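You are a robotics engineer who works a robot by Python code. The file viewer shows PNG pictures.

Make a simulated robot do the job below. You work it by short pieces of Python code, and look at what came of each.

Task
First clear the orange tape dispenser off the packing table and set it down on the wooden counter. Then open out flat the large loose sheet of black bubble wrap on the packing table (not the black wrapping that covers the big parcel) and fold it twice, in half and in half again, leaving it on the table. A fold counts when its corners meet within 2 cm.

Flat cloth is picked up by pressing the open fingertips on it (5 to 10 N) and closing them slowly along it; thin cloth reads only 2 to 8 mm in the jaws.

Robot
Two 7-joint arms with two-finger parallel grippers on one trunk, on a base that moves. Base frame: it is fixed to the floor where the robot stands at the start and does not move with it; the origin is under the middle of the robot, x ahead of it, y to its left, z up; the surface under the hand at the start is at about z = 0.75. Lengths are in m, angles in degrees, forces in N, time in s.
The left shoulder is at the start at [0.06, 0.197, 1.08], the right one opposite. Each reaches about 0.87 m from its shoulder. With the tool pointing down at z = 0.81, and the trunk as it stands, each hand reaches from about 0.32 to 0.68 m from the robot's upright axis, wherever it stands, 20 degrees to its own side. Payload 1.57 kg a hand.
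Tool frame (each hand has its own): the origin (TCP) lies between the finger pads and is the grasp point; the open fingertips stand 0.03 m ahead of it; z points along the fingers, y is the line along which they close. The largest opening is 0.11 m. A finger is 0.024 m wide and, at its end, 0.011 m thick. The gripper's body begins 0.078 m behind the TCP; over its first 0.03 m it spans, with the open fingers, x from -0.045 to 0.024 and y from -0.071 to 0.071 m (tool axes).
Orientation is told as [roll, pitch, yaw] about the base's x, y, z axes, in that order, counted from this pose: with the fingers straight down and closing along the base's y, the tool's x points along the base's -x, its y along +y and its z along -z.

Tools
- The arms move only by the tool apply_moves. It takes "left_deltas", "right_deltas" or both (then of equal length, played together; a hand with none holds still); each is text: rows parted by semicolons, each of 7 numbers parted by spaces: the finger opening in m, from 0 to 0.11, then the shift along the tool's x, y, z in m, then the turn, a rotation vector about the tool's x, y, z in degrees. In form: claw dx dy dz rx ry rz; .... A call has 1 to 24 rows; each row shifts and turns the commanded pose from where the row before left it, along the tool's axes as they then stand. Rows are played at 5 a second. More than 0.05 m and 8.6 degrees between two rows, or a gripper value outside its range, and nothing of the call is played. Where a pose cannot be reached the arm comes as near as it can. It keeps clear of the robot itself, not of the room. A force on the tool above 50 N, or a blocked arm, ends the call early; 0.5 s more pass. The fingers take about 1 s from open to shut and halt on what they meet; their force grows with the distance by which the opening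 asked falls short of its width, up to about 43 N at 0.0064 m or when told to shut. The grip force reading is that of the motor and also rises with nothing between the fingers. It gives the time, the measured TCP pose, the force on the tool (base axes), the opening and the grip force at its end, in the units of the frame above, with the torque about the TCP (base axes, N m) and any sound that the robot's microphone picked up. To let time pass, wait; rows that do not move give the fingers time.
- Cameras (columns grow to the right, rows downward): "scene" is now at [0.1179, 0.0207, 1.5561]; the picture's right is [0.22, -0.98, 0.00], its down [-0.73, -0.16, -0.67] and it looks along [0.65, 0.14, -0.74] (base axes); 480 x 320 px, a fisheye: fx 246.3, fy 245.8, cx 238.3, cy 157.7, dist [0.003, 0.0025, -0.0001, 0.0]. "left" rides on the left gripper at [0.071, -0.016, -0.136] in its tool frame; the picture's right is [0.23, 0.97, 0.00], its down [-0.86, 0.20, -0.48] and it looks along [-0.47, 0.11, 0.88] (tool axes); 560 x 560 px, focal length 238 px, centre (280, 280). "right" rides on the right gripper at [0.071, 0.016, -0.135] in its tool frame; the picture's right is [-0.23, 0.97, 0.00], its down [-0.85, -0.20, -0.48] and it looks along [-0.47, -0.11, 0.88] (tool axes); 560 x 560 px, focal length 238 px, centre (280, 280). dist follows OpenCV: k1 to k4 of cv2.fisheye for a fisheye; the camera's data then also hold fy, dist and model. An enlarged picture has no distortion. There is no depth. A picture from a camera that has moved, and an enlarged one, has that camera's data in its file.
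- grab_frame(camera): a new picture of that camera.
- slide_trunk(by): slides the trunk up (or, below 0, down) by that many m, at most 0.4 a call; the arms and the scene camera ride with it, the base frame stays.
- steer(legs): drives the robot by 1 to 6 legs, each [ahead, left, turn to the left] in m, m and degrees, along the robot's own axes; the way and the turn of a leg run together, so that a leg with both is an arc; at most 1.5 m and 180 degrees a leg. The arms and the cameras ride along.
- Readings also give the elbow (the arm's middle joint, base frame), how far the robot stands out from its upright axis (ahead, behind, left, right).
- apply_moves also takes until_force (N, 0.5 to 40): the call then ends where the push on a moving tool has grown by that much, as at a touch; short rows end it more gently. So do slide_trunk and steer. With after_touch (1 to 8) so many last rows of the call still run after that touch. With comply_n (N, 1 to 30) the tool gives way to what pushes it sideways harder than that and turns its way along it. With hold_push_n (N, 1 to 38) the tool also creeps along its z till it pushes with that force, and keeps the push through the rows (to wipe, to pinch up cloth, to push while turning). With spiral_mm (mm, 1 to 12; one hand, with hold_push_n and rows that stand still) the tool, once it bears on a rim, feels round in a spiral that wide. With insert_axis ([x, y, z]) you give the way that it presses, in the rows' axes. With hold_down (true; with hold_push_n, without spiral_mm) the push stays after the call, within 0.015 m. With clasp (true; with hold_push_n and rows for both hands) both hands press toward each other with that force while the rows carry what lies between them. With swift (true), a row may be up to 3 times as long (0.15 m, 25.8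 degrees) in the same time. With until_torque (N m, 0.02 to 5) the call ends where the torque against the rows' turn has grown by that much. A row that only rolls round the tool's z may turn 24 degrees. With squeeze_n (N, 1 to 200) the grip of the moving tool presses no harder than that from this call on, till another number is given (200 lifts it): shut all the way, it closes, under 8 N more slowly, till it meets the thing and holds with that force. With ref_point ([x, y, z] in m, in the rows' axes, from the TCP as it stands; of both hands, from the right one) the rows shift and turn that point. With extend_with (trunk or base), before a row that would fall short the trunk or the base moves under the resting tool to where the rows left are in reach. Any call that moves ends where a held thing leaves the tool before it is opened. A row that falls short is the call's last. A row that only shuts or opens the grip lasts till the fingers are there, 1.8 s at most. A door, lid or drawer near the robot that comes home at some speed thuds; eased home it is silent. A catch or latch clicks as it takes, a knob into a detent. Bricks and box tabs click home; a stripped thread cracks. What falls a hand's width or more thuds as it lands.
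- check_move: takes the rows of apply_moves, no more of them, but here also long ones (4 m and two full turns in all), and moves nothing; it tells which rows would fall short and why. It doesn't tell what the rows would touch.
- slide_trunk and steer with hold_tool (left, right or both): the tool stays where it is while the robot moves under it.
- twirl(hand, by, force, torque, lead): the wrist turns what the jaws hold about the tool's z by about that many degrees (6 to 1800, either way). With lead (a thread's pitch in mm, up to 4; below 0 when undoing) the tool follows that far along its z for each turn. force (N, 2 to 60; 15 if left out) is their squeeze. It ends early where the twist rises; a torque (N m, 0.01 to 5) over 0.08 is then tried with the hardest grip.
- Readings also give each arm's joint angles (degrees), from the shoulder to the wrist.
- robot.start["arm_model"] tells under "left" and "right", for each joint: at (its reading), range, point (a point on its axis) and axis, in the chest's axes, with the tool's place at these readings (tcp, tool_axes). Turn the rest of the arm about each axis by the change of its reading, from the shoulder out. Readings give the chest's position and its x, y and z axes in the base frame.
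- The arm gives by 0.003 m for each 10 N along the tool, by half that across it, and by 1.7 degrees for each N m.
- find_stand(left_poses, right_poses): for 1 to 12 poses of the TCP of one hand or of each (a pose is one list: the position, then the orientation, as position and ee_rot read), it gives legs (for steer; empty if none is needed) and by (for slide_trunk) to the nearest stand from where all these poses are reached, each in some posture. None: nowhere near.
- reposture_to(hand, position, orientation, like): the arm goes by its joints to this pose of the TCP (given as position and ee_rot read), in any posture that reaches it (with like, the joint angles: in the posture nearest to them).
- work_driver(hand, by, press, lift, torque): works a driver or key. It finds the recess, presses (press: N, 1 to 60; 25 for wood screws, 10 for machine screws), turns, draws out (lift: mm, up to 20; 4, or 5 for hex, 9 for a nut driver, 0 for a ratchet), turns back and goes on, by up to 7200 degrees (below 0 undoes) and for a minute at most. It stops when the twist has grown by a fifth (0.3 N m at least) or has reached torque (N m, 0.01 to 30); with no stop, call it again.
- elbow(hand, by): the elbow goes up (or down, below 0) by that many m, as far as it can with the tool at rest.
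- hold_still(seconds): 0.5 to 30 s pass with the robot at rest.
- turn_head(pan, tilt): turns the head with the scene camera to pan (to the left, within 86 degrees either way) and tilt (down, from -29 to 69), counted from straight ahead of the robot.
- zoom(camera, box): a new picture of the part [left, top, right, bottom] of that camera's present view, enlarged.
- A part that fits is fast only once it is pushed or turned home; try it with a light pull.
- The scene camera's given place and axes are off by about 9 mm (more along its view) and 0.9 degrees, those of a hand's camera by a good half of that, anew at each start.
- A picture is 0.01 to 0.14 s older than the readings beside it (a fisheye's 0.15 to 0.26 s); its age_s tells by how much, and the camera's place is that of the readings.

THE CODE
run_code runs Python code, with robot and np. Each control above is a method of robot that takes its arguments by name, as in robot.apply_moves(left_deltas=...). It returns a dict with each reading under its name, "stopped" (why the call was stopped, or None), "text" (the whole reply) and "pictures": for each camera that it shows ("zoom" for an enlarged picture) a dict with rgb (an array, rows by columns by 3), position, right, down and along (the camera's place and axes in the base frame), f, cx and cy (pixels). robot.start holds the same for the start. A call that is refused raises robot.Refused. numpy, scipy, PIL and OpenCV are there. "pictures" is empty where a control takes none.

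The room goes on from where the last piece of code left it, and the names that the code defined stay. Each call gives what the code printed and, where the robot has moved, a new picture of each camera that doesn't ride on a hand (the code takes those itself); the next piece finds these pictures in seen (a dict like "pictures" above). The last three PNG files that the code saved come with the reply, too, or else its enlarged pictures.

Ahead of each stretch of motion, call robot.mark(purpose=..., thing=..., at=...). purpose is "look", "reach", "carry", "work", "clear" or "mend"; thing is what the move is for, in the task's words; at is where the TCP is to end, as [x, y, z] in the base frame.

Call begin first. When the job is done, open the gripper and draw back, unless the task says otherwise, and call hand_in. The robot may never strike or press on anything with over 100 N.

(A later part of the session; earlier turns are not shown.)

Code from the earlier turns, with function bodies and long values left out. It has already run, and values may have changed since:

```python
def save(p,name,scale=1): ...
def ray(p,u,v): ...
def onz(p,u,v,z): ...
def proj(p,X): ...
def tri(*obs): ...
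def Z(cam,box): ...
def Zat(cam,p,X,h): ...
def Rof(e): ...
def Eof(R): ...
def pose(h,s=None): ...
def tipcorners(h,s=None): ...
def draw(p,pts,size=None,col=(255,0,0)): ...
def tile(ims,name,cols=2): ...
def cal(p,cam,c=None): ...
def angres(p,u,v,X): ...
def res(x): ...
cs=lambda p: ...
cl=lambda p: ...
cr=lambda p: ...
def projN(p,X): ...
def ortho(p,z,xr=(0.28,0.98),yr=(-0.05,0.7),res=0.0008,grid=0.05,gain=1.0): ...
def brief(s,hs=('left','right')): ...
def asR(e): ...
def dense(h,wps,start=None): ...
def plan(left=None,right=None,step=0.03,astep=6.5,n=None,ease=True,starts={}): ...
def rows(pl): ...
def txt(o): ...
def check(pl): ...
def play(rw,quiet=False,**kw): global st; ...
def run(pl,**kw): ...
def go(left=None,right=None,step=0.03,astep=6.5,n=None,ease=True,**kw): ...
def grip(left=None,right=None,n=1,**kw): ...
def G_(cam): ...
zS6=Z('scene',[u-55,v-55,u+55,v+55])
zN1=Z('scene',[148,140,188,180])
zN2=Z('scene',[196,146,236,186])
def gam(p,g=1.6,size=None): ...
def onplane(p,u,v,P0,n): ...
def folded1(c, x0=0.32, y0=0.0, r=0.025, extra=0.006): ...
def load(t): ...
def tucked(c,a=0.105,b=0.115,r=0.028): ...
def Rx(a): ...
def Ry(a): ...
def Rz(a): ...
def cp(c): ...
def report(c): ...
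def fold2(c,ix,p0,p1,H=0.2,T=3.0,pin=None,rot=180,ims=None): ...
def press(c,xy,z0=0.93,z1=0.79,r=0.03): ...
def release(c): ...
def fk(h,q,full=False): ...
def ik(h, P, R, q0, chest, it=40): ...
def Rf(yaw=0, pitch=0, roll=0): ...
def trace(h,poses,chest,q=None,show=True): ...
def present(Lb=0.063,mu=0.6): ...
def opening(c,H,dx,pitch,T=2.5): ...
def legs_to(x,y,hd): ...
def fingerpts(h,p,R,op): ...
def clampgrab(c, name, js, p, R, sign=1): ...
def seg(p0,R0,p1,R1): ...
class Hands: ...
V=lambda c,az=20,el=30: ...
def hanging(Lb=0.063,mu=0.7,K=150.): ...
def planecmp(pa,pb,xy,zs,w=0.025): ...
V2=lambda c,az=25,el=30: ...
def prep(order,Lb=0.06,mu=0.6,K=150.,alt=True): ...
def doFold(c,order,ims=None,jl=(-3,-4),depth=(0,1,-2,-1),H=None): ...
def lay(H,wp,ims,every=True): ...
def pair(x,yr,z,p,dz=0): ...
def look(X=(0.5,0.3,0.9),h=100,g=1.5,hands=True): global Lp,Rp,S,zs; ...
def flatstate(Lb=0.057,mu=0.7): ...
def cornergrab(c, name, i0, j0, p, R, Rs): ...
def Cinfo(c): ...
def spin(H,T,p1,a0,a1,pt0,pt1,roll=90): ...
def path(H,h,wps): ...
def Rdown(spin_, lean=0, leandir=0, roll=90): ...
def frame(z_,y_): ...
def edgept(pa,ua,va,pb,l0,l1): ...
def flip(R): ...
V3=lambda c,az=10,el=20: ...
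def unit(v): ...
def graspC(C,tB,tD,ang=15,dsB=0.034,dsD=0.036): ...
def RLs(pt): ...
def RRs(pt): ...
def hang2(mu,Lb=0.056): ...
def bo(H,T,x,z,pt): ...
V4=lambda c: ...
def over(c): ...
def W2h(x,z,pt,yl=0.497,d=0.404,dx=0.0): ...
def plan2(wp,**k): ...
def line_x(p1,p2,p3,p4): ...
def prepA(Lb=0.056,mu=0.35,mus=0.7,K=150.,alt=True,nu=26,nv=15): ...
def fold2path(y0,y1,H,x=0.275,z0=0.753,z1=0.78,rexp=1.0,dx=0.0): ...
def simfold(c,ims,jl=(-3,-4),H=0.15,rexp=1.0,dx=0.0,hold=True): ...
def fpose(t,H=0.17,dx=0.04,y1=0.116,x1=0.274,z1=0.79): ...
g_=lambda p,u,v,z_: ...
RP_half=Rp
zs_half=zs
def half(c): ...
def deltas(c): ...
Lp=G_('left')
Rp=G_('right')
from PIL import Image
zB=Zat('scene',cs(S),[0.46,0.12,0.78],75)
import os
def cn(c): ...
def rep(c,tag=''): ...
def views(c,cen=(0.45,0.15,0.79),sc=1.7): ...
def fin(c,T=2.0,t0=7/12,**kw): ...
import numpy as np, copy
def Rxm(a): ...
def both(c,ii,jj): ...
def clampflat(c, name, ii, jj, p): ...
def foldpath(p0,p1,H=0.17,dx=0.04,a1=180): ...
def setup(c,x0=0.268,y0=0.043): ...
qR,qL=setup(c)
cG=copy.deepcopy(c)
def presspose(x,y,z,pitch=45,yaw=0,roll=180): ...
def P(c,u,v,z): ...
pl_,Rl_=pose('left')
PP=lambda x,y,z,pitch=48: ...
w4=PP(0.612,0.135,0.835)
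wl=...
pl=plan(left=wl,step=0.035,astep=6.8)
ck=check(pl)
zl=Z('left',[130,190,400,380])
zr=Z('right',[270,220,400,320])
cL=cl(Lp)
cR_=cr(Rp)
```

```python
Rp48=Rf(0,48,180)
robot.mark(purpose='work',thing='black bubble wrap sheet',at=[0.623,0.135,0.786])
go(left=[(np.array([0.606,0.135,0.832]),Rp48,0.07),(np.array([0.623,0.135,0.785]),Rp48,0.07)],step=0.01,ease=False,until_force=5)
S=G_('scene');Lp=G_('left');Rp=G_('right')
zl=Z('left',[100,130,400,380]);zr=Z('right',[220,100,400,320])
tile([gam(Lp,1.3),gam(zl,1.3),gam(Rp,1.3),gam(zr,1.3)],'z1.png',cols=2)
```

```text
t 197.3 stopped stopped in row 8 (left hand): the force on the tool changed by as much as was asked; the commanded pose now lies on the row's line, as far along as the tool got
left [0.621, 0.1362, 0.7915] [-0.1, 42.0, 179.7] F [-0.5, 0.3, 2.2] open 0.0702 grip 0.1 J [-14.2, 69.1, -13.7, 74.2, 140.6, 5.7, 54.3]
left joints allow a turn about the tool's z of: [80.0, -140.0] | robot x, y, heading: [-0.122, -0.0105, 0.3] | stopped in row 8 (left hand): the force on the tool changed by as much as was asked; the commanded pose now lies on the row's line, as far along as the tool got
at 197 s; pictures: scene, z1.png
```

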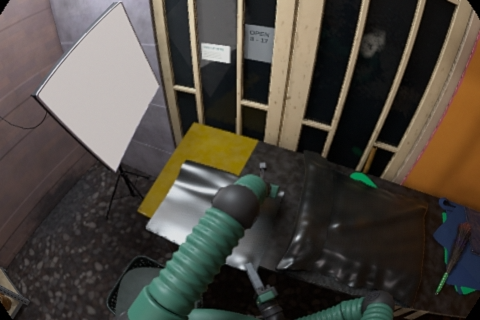

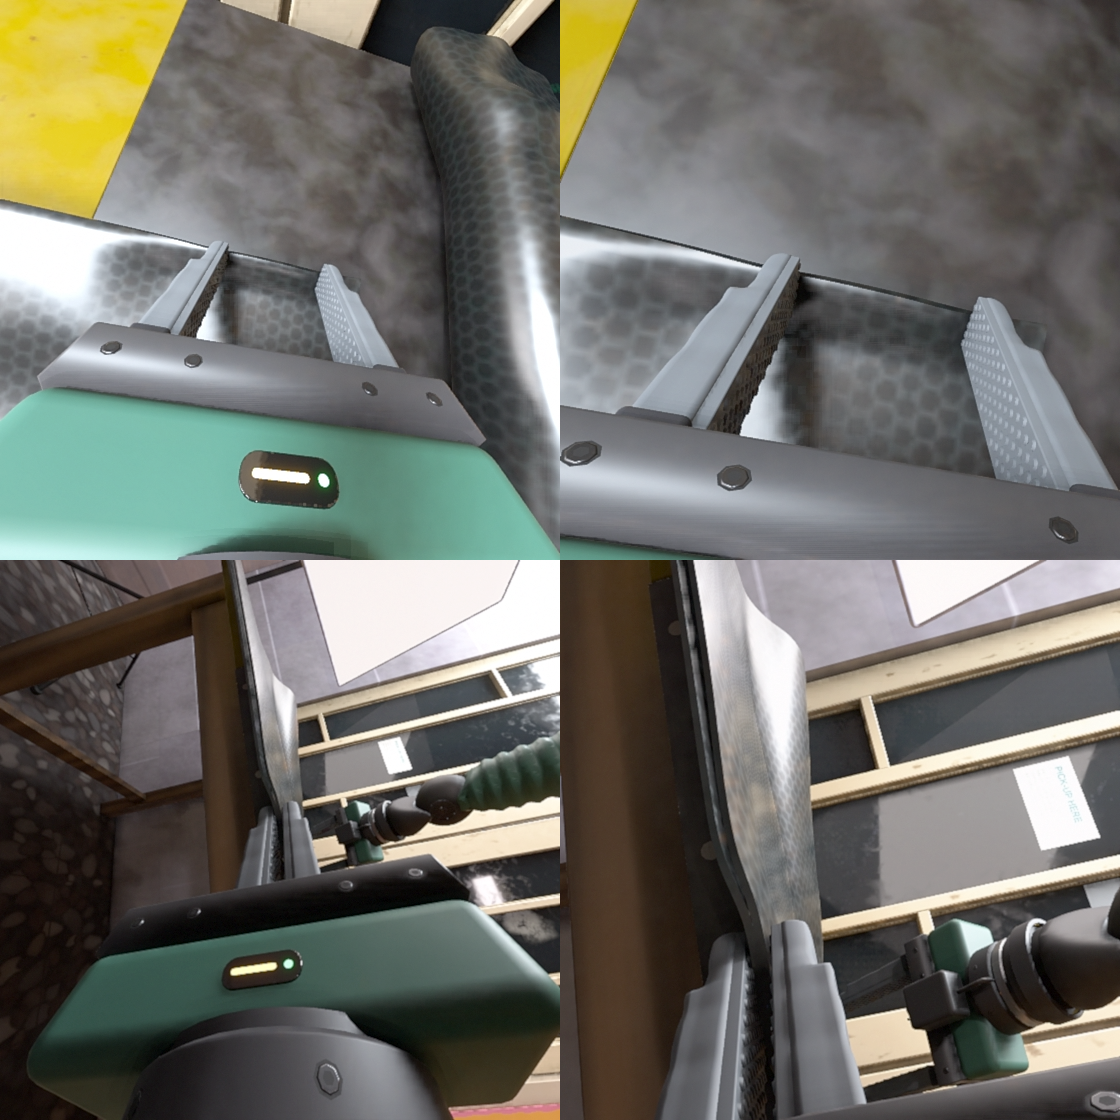

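```python
cL=cl(Lp)
for uv in [(270,259),(310,270),(100,221),(10,203)]:
    print(uv,[np.round(onz(cL,*uv,z),4) for z in (0.757,0.765)])
robot.mark(purpose='work',thing='black bubble wrap sheet',at=[0.612,0.295,0.835])
go(left=[(np.array([0.616,0.142,0.825]),Rp48,0.07),(np.array([0.611,0.20,0.845]),Rp48,0.07),(np.array([0.610,0.295,0.838]),Rp48,0.07)],step=0.03)
S=G_('scene');Lp=G_('left');Rp=G_('right')
zl=Z('left',[260,180,560,380]);zr=Z('right',[220,100,400,320])
tile([gam(Lp,1.3),gam(zl,1.3),gam(Rp,1.3),gam(zr,1.3)],'z1.png',cols=2)
```

```text
(270, 259) [array([0.6502, 0.1392, 0.757 ]), array([0.6475, 0.1396, 0.765 ])]
(310, 270) [array([0.648 , 0.1053, 0.757 ]), array([0.6453, 0.1072, 0.765 ])]
(100, 221) [array([0.6522, 0.2692, 0.757 ]), array([0.6493, 0.264 , 0.765 ])]
(10, 203) [array([0.6515, 0.3299, 0.757 ]), array([0.6487, 0.322 , 0.765 ])]
t 200.0 stopped None
left [0.6082, 0.292, 0.8377] [0.1, 42.0, 179.8] F [-0.2, -0.6, -0.1] open 0.0702 grip 0.2 J [19.2, 61.5, 11.5, 79.3, 115.9, 2.1, 46.9]
left joints allow a turn about the tool's z of: [270.0, -170.0] | robot x, y, heading: [-0.1219, -0.0105, 0.3]
at 200 s; pictures: scene, z1.png
```

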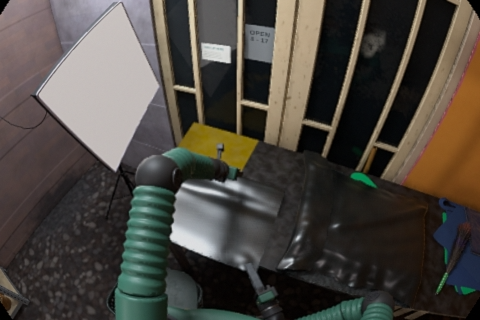

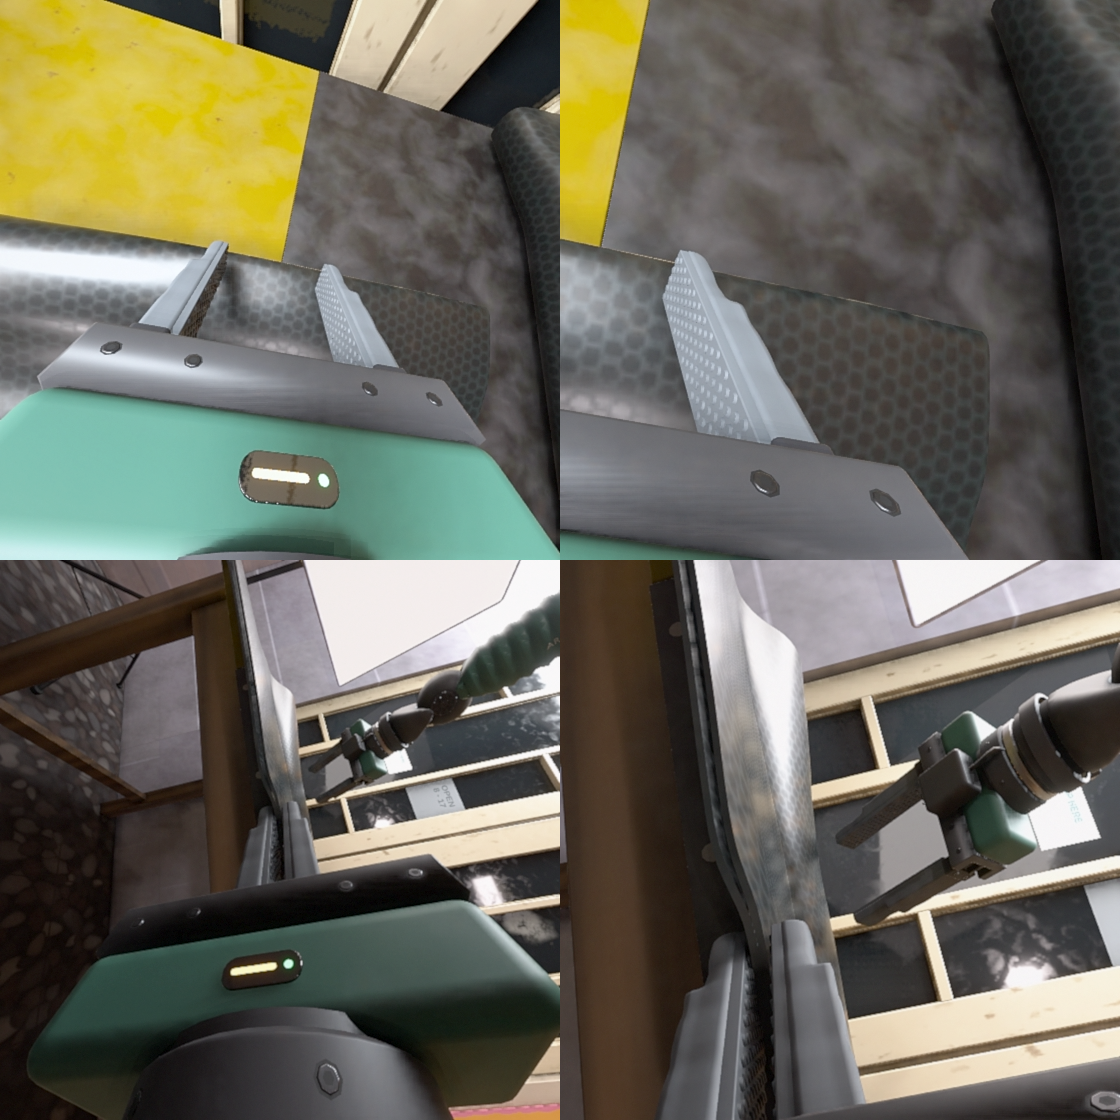

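```python
def sil(p,pts,x=0.60):
    for uv in pts:
        o,d=ray(p,*uv);print(uv,np.round(o+d*(x-o[0])/d[0],4))
sil(cr(zr),[(238,82),(246,150),(256,250),(268,340),(288,455)])
def press(y,x=0.627,nxt=None):
    robot.mark(purpose='work',thing='black bubble wrap sheet',at=[x,y,0.788])
    go(left=[(np.array([x-0.011,y,0.818]),Rp48,0.07),(np.array([x,y,0.786]),Rp48,0.07)],step=0.01,ease=False,until_force=6)
press(0.295)
S=G_('scene');Lp=G_('left');Rp=G_('right')
zl=Z('left',[100,130,400,380]);zr=Z('right',[220,100,400,320])
tile([gam(Lp,1.3),gam(zl,1.3),gam(Rp,1.3),gam(zr,1.3)],'z1.png',cols=2)
```

```text
(238, 82) [0.6    0.5511 0.8135]
(246, 150) [0.6    0.4679 0.8064]
(256, 250) [0.6    0.3569 0.7954]
(268, 340) [0.6    0.2658 0.789 ]
(288, 455) [0.6    0.1603 0.7853]
t 202.5 stopped None
left [0.6271, 0.2965, 0.7865] [0.1, 42.0, -179.8] F [-1.4, -0.5, 2.4] open 0.0702 grip 0.0 J [19.7, 72.1, 14.0, 68.2, 113.6, 0.2, 46.2]
left joints allow a turn about the tool's z of: [300.0, -170.0] | robot x, y, heading: [-0.1219, -0.0105, 0.3]
at 203 s; pictures: scene, z1.png
```

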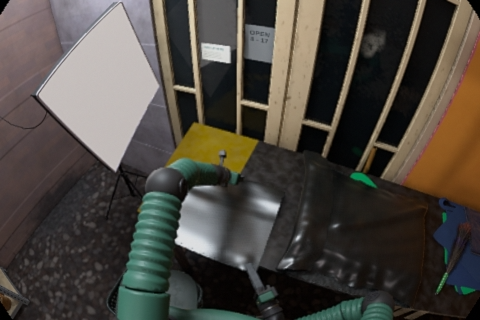

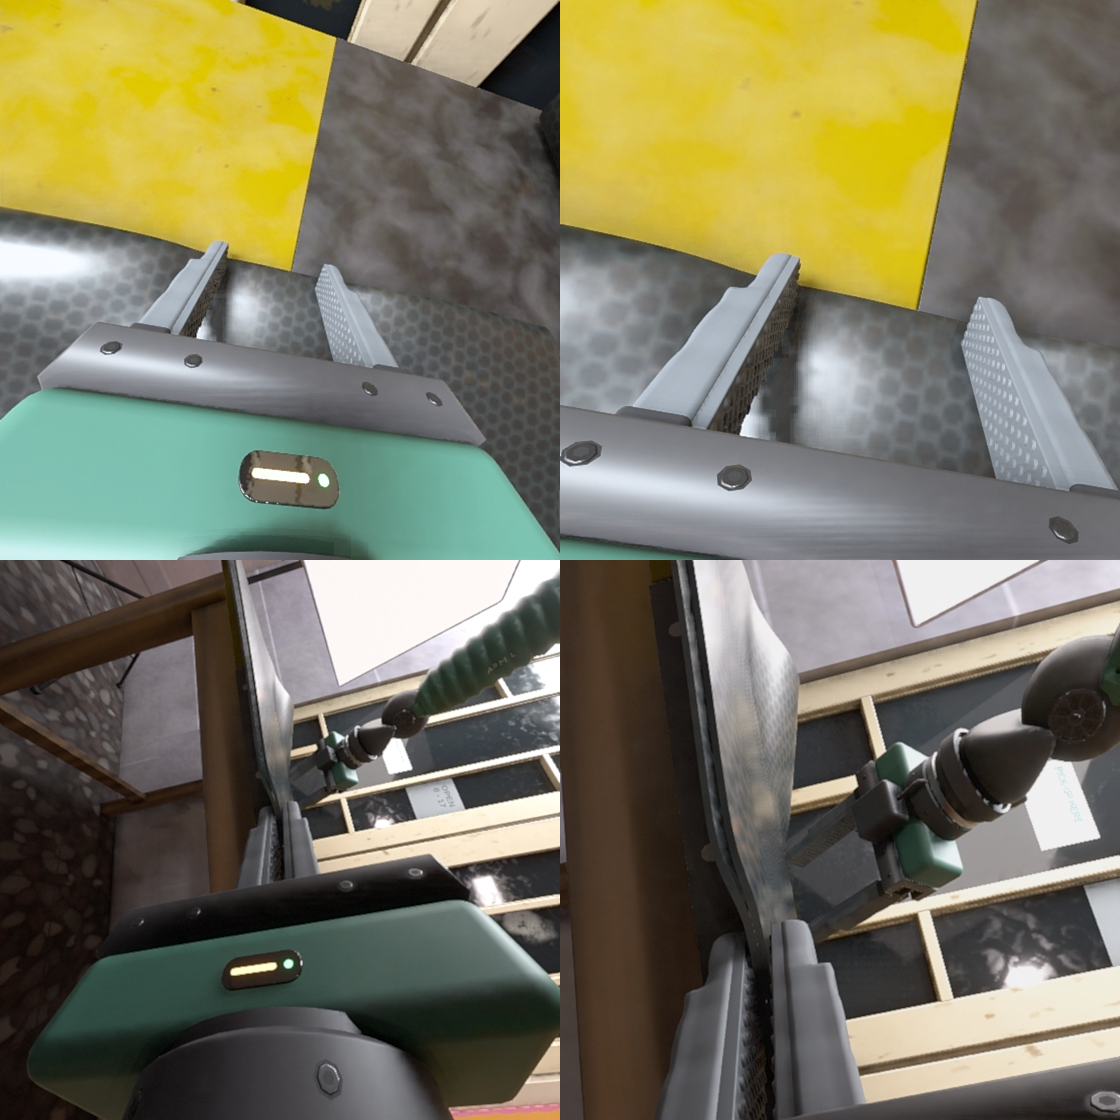

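```python
robot.mark(purpose='work',thing='black bubble wrap sheet',at=[0.624,0.455,0.787])
go(left=[(np.array([0.619,0.300,0.822]),Rp48,0.07),(np.array([0.610,0.365,0.847]),Rp48,0.07),(np.array([0.604,0.455,0.843]),Rp48,0.07)],step=0.03)
Lq=G_('left');Rq=G_('right');zr=Z('right',[200,100,420,320])
cL=cl(Lq)
tile([gam(Lq,1.3),gam(zr,1.3)],'z1.png',cols=2)
```

```text
t 205.5 stopped None
left [0.6044, 0.4555, 0.8428] [0.1, 42.0, -179.8] F [-0.5, -0.6, 0.2] open 0.0702 grip 0.0 J [52.3, 82.1, 55.8, 59.3, 118.1, -23.9, -2.6]
left joints allow a turn about the tool's z of: [170.0, -200.0] | robot x, y, heading: [-0.1219, -0.0105, 0.3]
at 205 s; pictures: scene, z1.png
```

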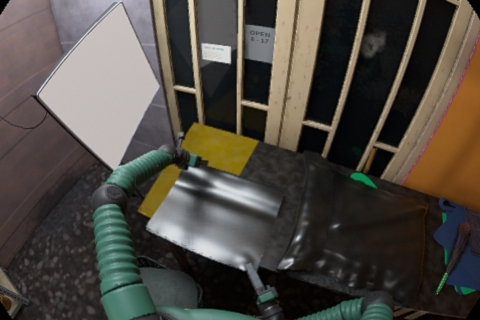

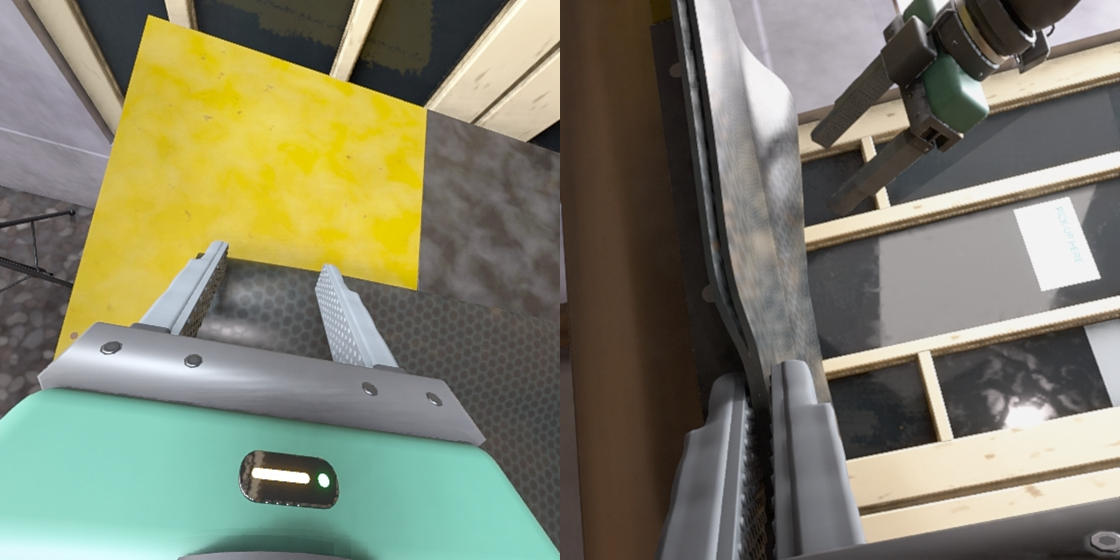

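```python
sil(cr(zr),[(232,92),(243,170),(246,250),(255,330),(268,400),(286,510)])
for uv in [(270,264),(235,259),(415,290),(550,315)]:
    print(uv,[np.round(onz(cL,*uv,z),4) for z in (0.765,0.78)])
for X in [(0.63,0.525,0.78),(0.60,0.525,0.80),(0.55,0.523,0.78),(0.616,0.496,0.80)]:
    print(X,np.round(proj(cL,np.array(X)),1))
S=G_('scene');zs=Zat('scene',cs(S),[0.5,0.3,0.76],85)
tile([gam(zs,1.4,900)],'z1.png',cols=1)
```

```text
(232, 92) [0.6   0.543 0.805]
(243, 170) [0.6    0.4481 0.799 ]
(246, 250) [0.6   0.361 0.786]
(255, 330) [0.6    0.2795 0.7792]
(268, 400) [0.6    0.2125 0.778 ]
(286, 510) [0.6    0.1167 0.7742]
(270, 264) [array([0.6421, 0.4567, 0.765 ]), array([0.6373, 0.4576, 0.78  ])]
(235, 259) [array([0.6397, 0.4914, 0.765 ]), array([0.635, 0.49 , 0.78 ])]
(415, 290) [array([0.6476, 0.2972, 0.765 ]), array([0.6425, 0.3086, 0.78  ])]
(550, 315) [array([0.6526, 0.1238, 0.765 ]), array([0.6471, 0.1466, 0.78  ])]
(0.63, 0.525, 0.78) [194.9 256. ]
(0.6, 0.525, 0.8) [180.3 283.4]
(0.55, 0.523, 0.78) [172.2 347.9]
(0.616, 0.496, 0.8) [222.  271.7]
at 205 s; pictures: z1.png
```

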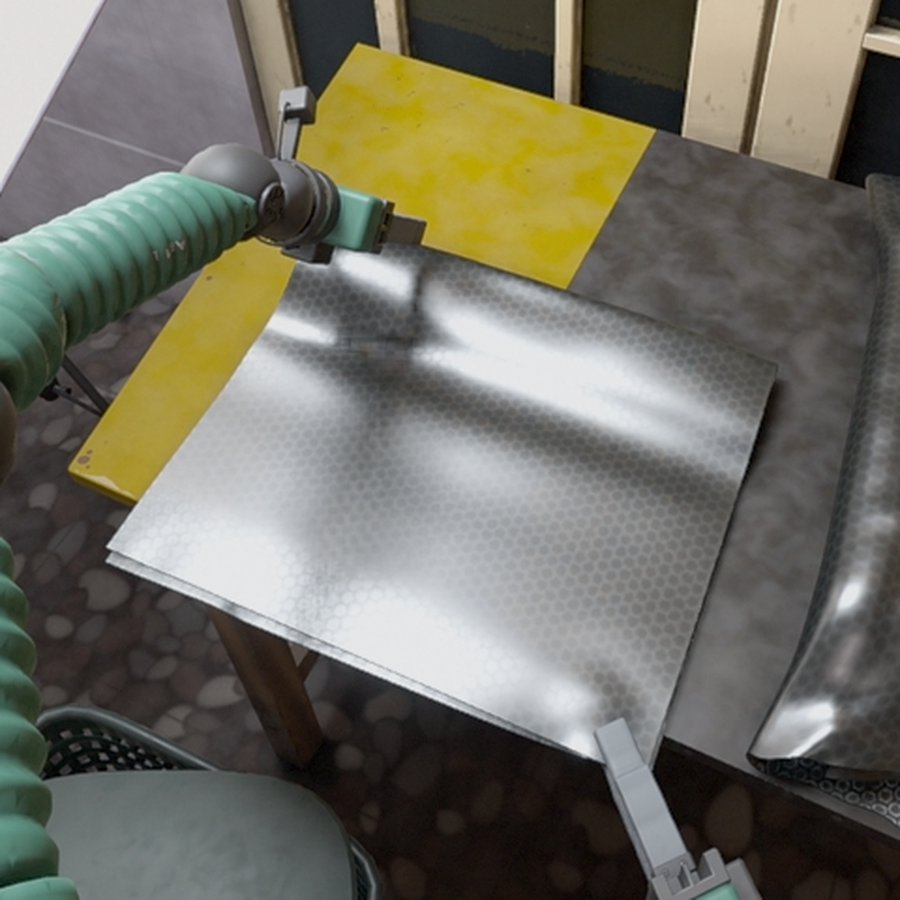

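```python
go(left=[(np.array([0.613,0.457,0.830]),Rp48,0.07),(np.array([0.618,0.457,0.787]),Rp48,0.07)],step=0.01,ease=False,until_force=5)
Lq=G_('left');S=G_('scene');zs=Zat('scene',cs(S),[0.5,0.3,0.76],85)
tile([gam(zs,1.4,800),gam(Lq,1.3,800)],'z1.png',cols=2)
```

```text
t 208.2 stopped None
left [0.6178, 0.4562, 0.7877] [0.1, 42.1, -179.7] F [-0.8, 0.4, 3.1] open 0.0702 grip 0.2 J [48.1, 92.3, 59.0, 47.1, 118.4, -24.2, -10.6]
left joints allow a turn about the tool's z of: [160.0, -200.0] | robot x, y, heading: [-0.1219, -0.0105, 0.3]
at 208 s; pictures: scene, z1.png
```

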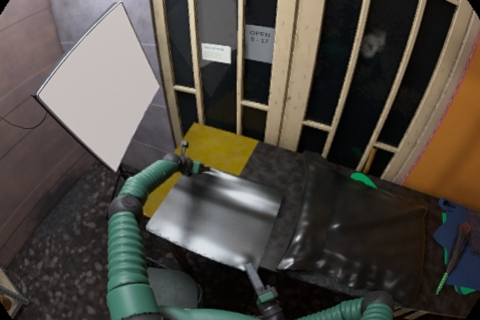

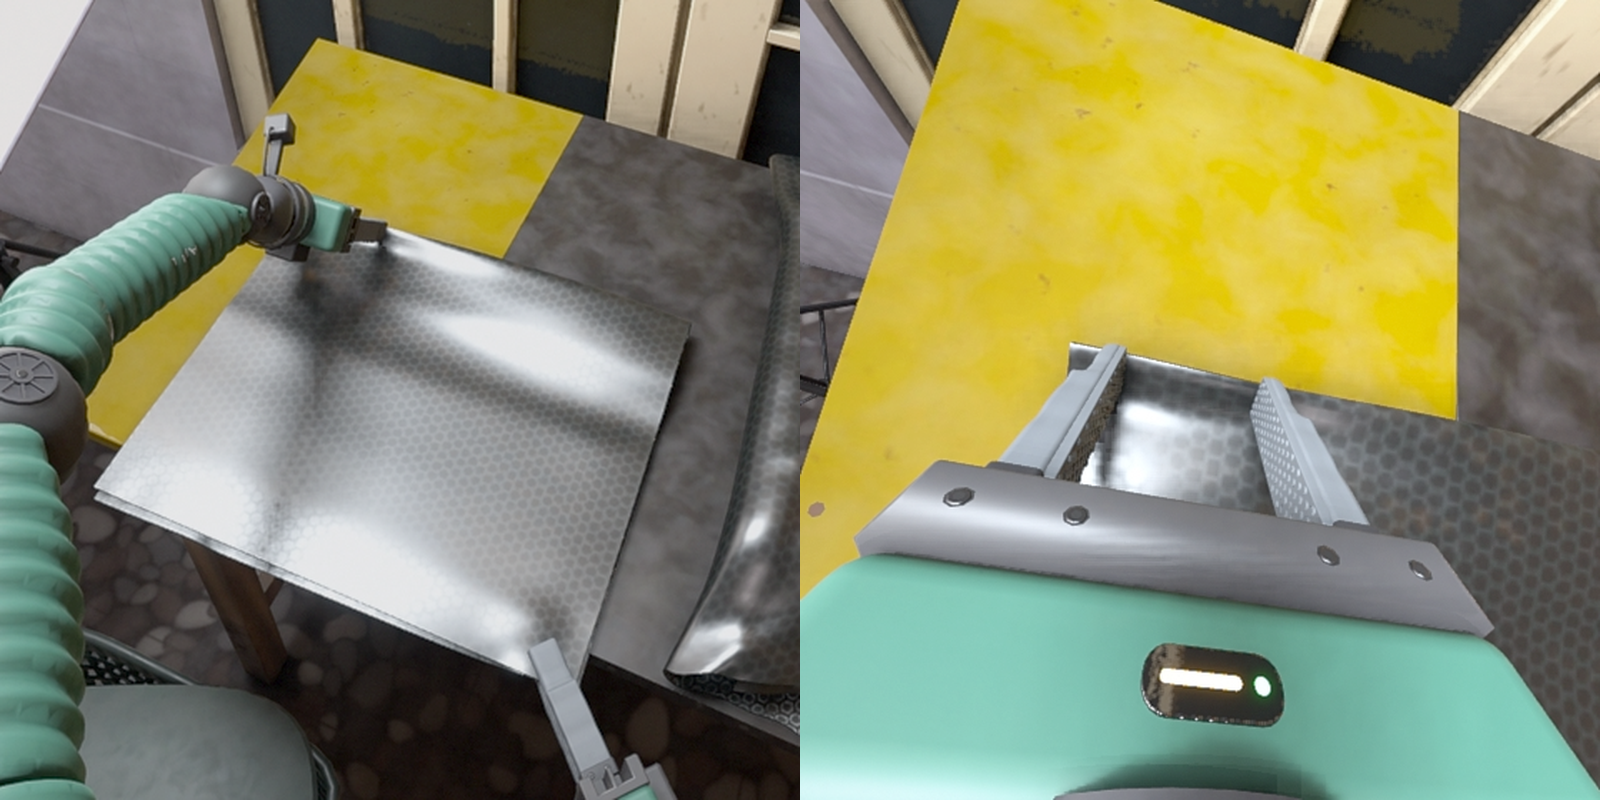

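```python
s=open('cl.py').read()
s=s.replace("M=s.kb*(th+0.5*(th-s.th))*el;s.th=th","s.th0=np.clip(s.th0,th-s.thy,th+s.thy);M=s.kb*(th-s.th0+0.5*(th-s.th))*el;s.th=th")
s=s.replace("s.th=None\n","s.th=None;s.th0=np.zeros(len(s.H));s.hw=2*A/np.linalg.norm(P[s.H[:,0]]-P[s.H[:,1]],axis=1);s.thy=s.hw*1e3;s.box={}\n")
s=s.replace("        V+=F/s.mi[:,None]*dt;","""        for (lo,hi) in s.box.values():
            c=np.where((X[:,0]>lo[0])&(X[:,0]<hi[0])&(X[:,1]>lo[1])&(X[:,1]<hi[1])&(X[:,2]>lo[2]))[0]
            if len(c): F[c,2]-=s.kc*np.minimum(X[c,2]-lo[2],0.003)
        V+=F/s.mi[:,None]*dt;""")
open('cl2.py','w').write(s)
import types
CL2=types.ModuleType('clm2');exec(s,CL2.__dict__)
def conv(c,ky):
    n=CL2.Cloth(nu=c.nu,nv=c.nv,W=c.W,L=c.L,Lb=0.056,mu=0.35,mus=0.35,h=c.h)
    for k in ['X','V','ta','grips','keys','sg','tt','vi','tv','act','th']: setattr(n,k,copy.deepcopy(getattr(c,k)))
    n.thy=n.hw*ky;return n
def pressbox(c,xr,yr,z0,z1,T=0.6):
    for z in np.linspace(z0,z1,20):
        c.box={'p':((xr[0],yr[0],z),(xr[1],yr[1],2))};c.run(T/20)
    c.run(0.15)
    for z in np.linspace(z1,z0,10):
        c.box={'p':((xr[0],yr[0],z),(xr[1],yr[1],2))};c.run(T/20)
    c.box={};c.run(0.4)
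ims=[];CS={}
for ky in (25,35,45):
    c=conv(cG,ky);c.run(0.3);rep(c,f'ky{ky} before')
    pressbox(c,(0.57,0.7),(0,0.6),0.81,0.760);rep(c,'after');CS[ky]=c
    ims+=[c.view(az=90,el=0,sc=1.7,c=(0.47,0.2,0.78))]
tile(ims,'z1.png',cols=3)
```

```text
ky25 before A [0.268 0.043 0.752] B(0,0,5) C(0,461,2) D(0,461,-3) max3d 461 max2d 461 top 0.016
after A [0.268 0.043 0.752] B(0,0,5) C(-0,461,2) D(0,461,-3) max3d 461 max2d 461 top 0.014
ky35 before A [0.268 0.043 0.752] B(0,0,5) C(0,461,2) D(0,461,-3) max3d 461 max2d 461 top 0.026
after A [0.268 0.043 0.752] B(0,0,5) C(0,461,2) D(0,461,-3) max3d 461 max2d 461 top 0.017
ky45 before A [0.268 0.043 0.752] B(0,0,5) C(0,461,2) D(0,461,-3) max3d 461 max2d 461 top 0.050
after A [0.268 0.043 0.752] B(0,0,5) C(0,461,2) D(0,461,-3) max3d 461 max2d 461 top 0.022
at 208 s; pictures: z1.png
```

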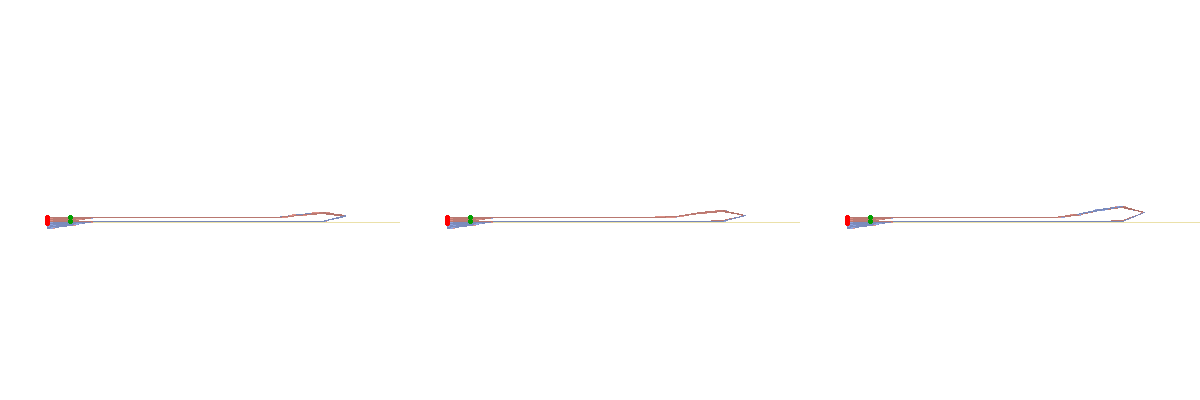

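```python
c=conv(cG,50);c.run(0.2);pressbox(c,(0.57,0.7),(0,0.6),0.81,0.760);rep(c,'creased');cC=copy.deepcopy(c)
p1=np.array([qL[0],0.043+(0.043+0.461-qL[1]),0.766])
c.run(3.0,L=foldpath(qL,p1));c.run(0.4);rep(c,'held');ims=views(c);cHeld=copy.deepcopy(c)
del c.grips['R'];c.run(0.6);rep(c,'R off');cRoff=copy.deepcopy(c)
del c.grips['L'];c.run(1.0);rep(c,'free');ims+=views(c)
c=copy.deepcopy(cHeld)
pressbox(c,(0.2,0.7),(0.21,0.4),0.82,0.771,T=1.0);rep(c,'pressed held');ims+=views(c)
del c.grips['R'];c.run(0.5);del c.grips['L'];c.run(1.0);rep(c,'pressed free');ims+=views(c)
tile(ims,'z1.png',cols=4)
```

```text
creased A [0.268 0.043 0.752] B(0,0,5) C(0,461,2) D(-0,461,-3) max3d 461 max2d 461 top 0.025
held A [0.268 0.043 0.752] B(0,0,5) C(-1,0,10) D(1,-0,15) max3d 15 max2d 2 top 0.064
R off A [0.27  0.044 0.735] B(1,-5,8) C(-3,-1,24) D(-1,-1,30) max3d 30 max2d 6 top 0.063
free A [0.27  0.044 0.734] B(3,-8,9) C(6,-15,21) D(-15,28,25) max3d 47 max2d 47 top 0.060
pressed held A [0.268 0.043 0.752] B(0,0,5) C(-1,0,10) D(1,-0,15) max3d 15 max2d 2 top 0.052
pressed free A [0.27  0.047 0.732] B(3,-9,11) C(1,-22,20) D(-13,8,25) max3d 34 max2d 34 top 0.048
at 208 s; pictures: z1.png
```

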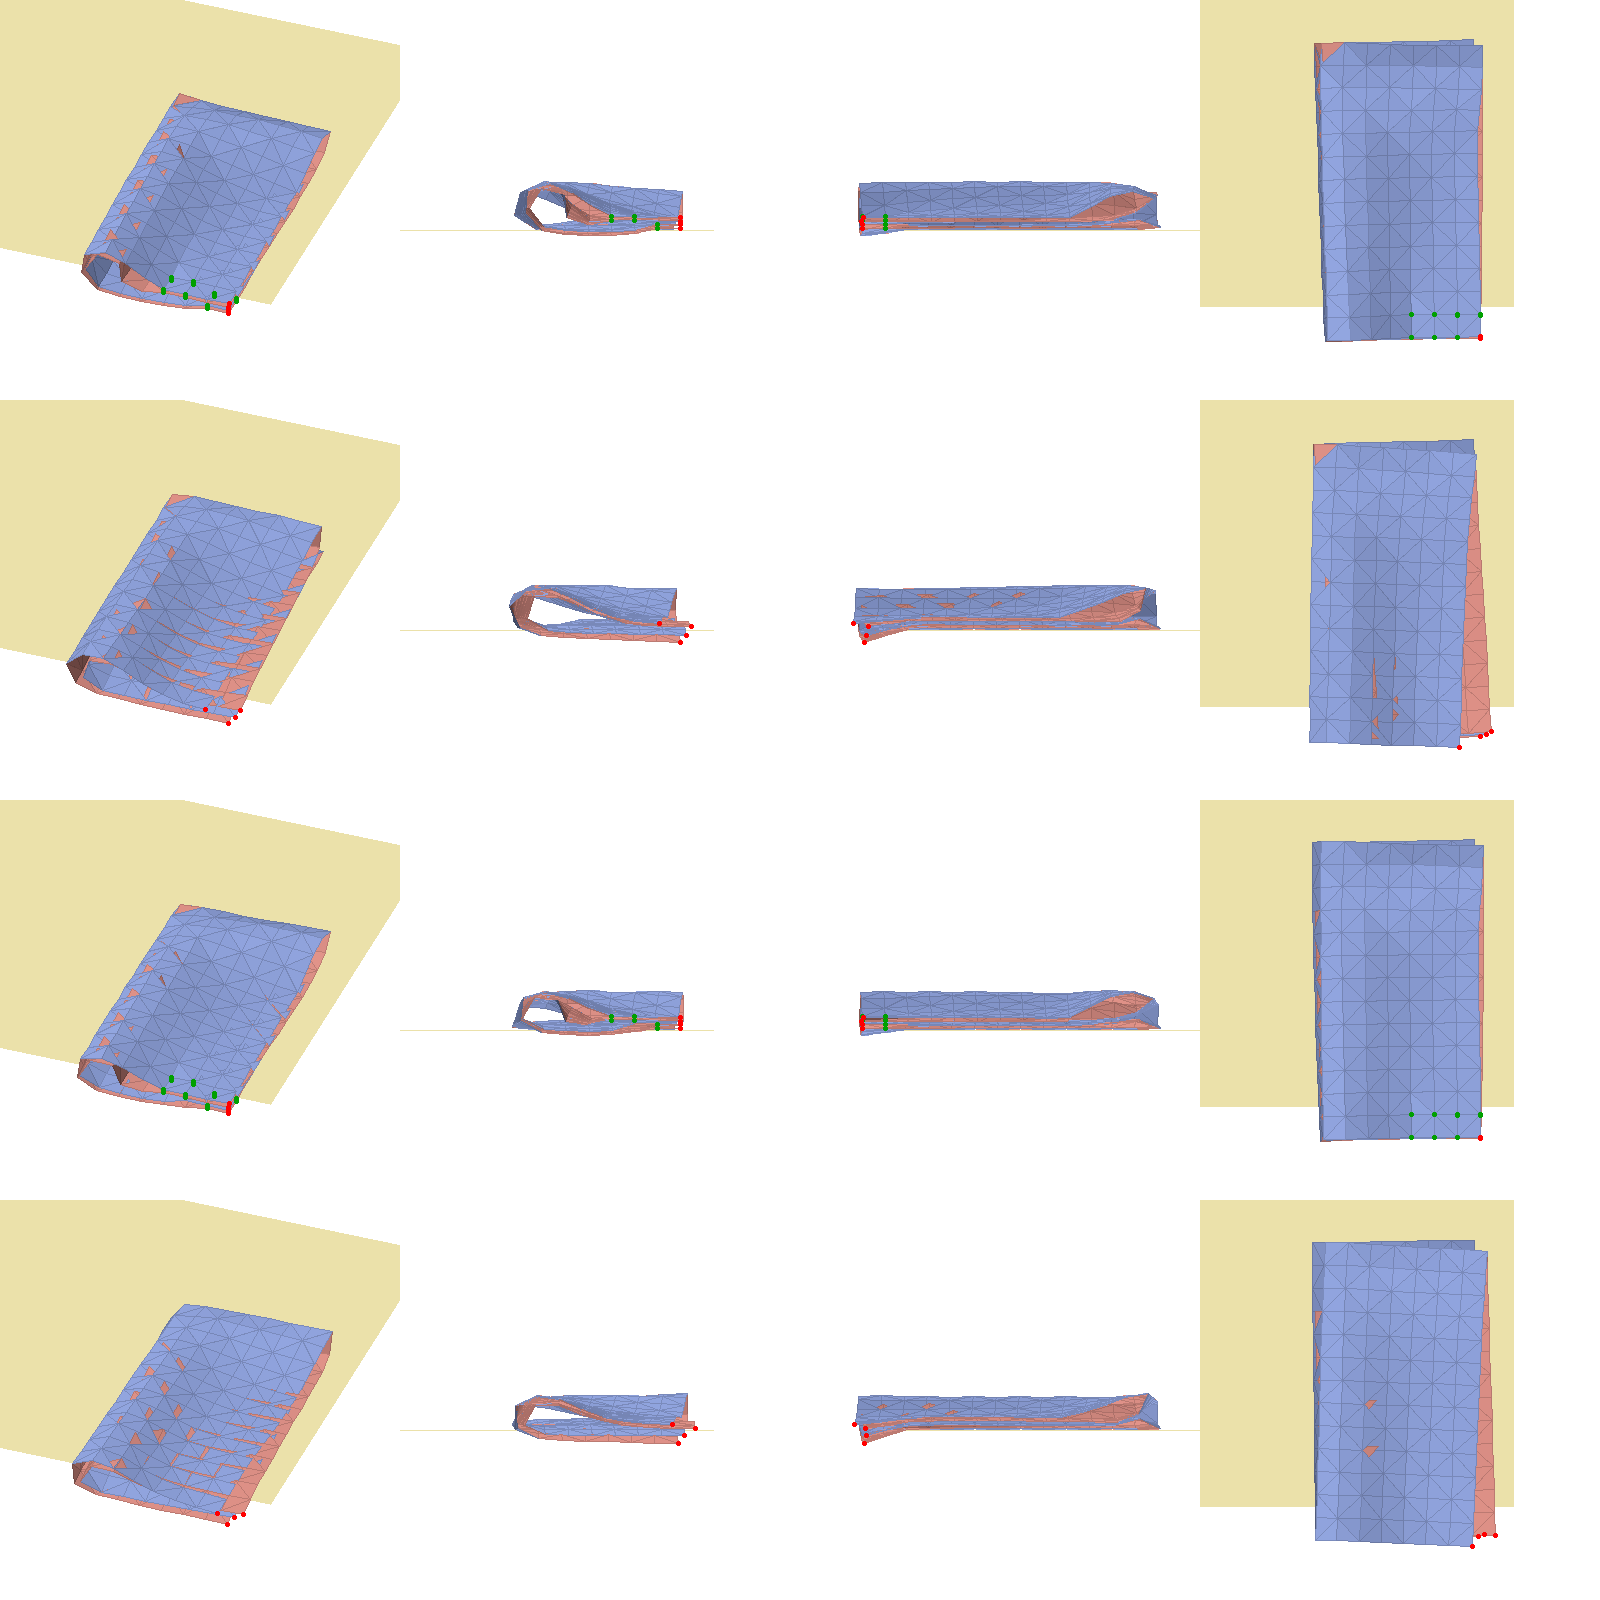

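```python
def crop(p,box,size=780,g=1.8):
    im=gam(p,g);return im.crop(box).resize((size,size),Image.BICUBIC)
print(zs_half['rgb'].shape,RP_half['rgb'].shape)
zl=Z('left',[160,215,260,315])
tile([crop(zB,(100,0,220,120)),crop(zS6,(60,240,200,380)),gam(RP_half,2.0,780),gam(zl,1.5,780),gam(zN1,1.8,780),gam(zN2,1.8,780)],'z1.png',cols=2)
```

```text
(480, 480, 3) (560, 560, 3)
at 208 s; pictures: none, as the robot has not moved
```

View z1.png

```text
The path z1.png is not an absolute path, it should start with `/`. Maybe you meant /z1.png?
```

```python
print(os.getcwd())
Image.open('z1.png').save('z3.png')
```

```text
/workdir/runs/start0
at 208 s; pictures: none, as the robot has not moved
```

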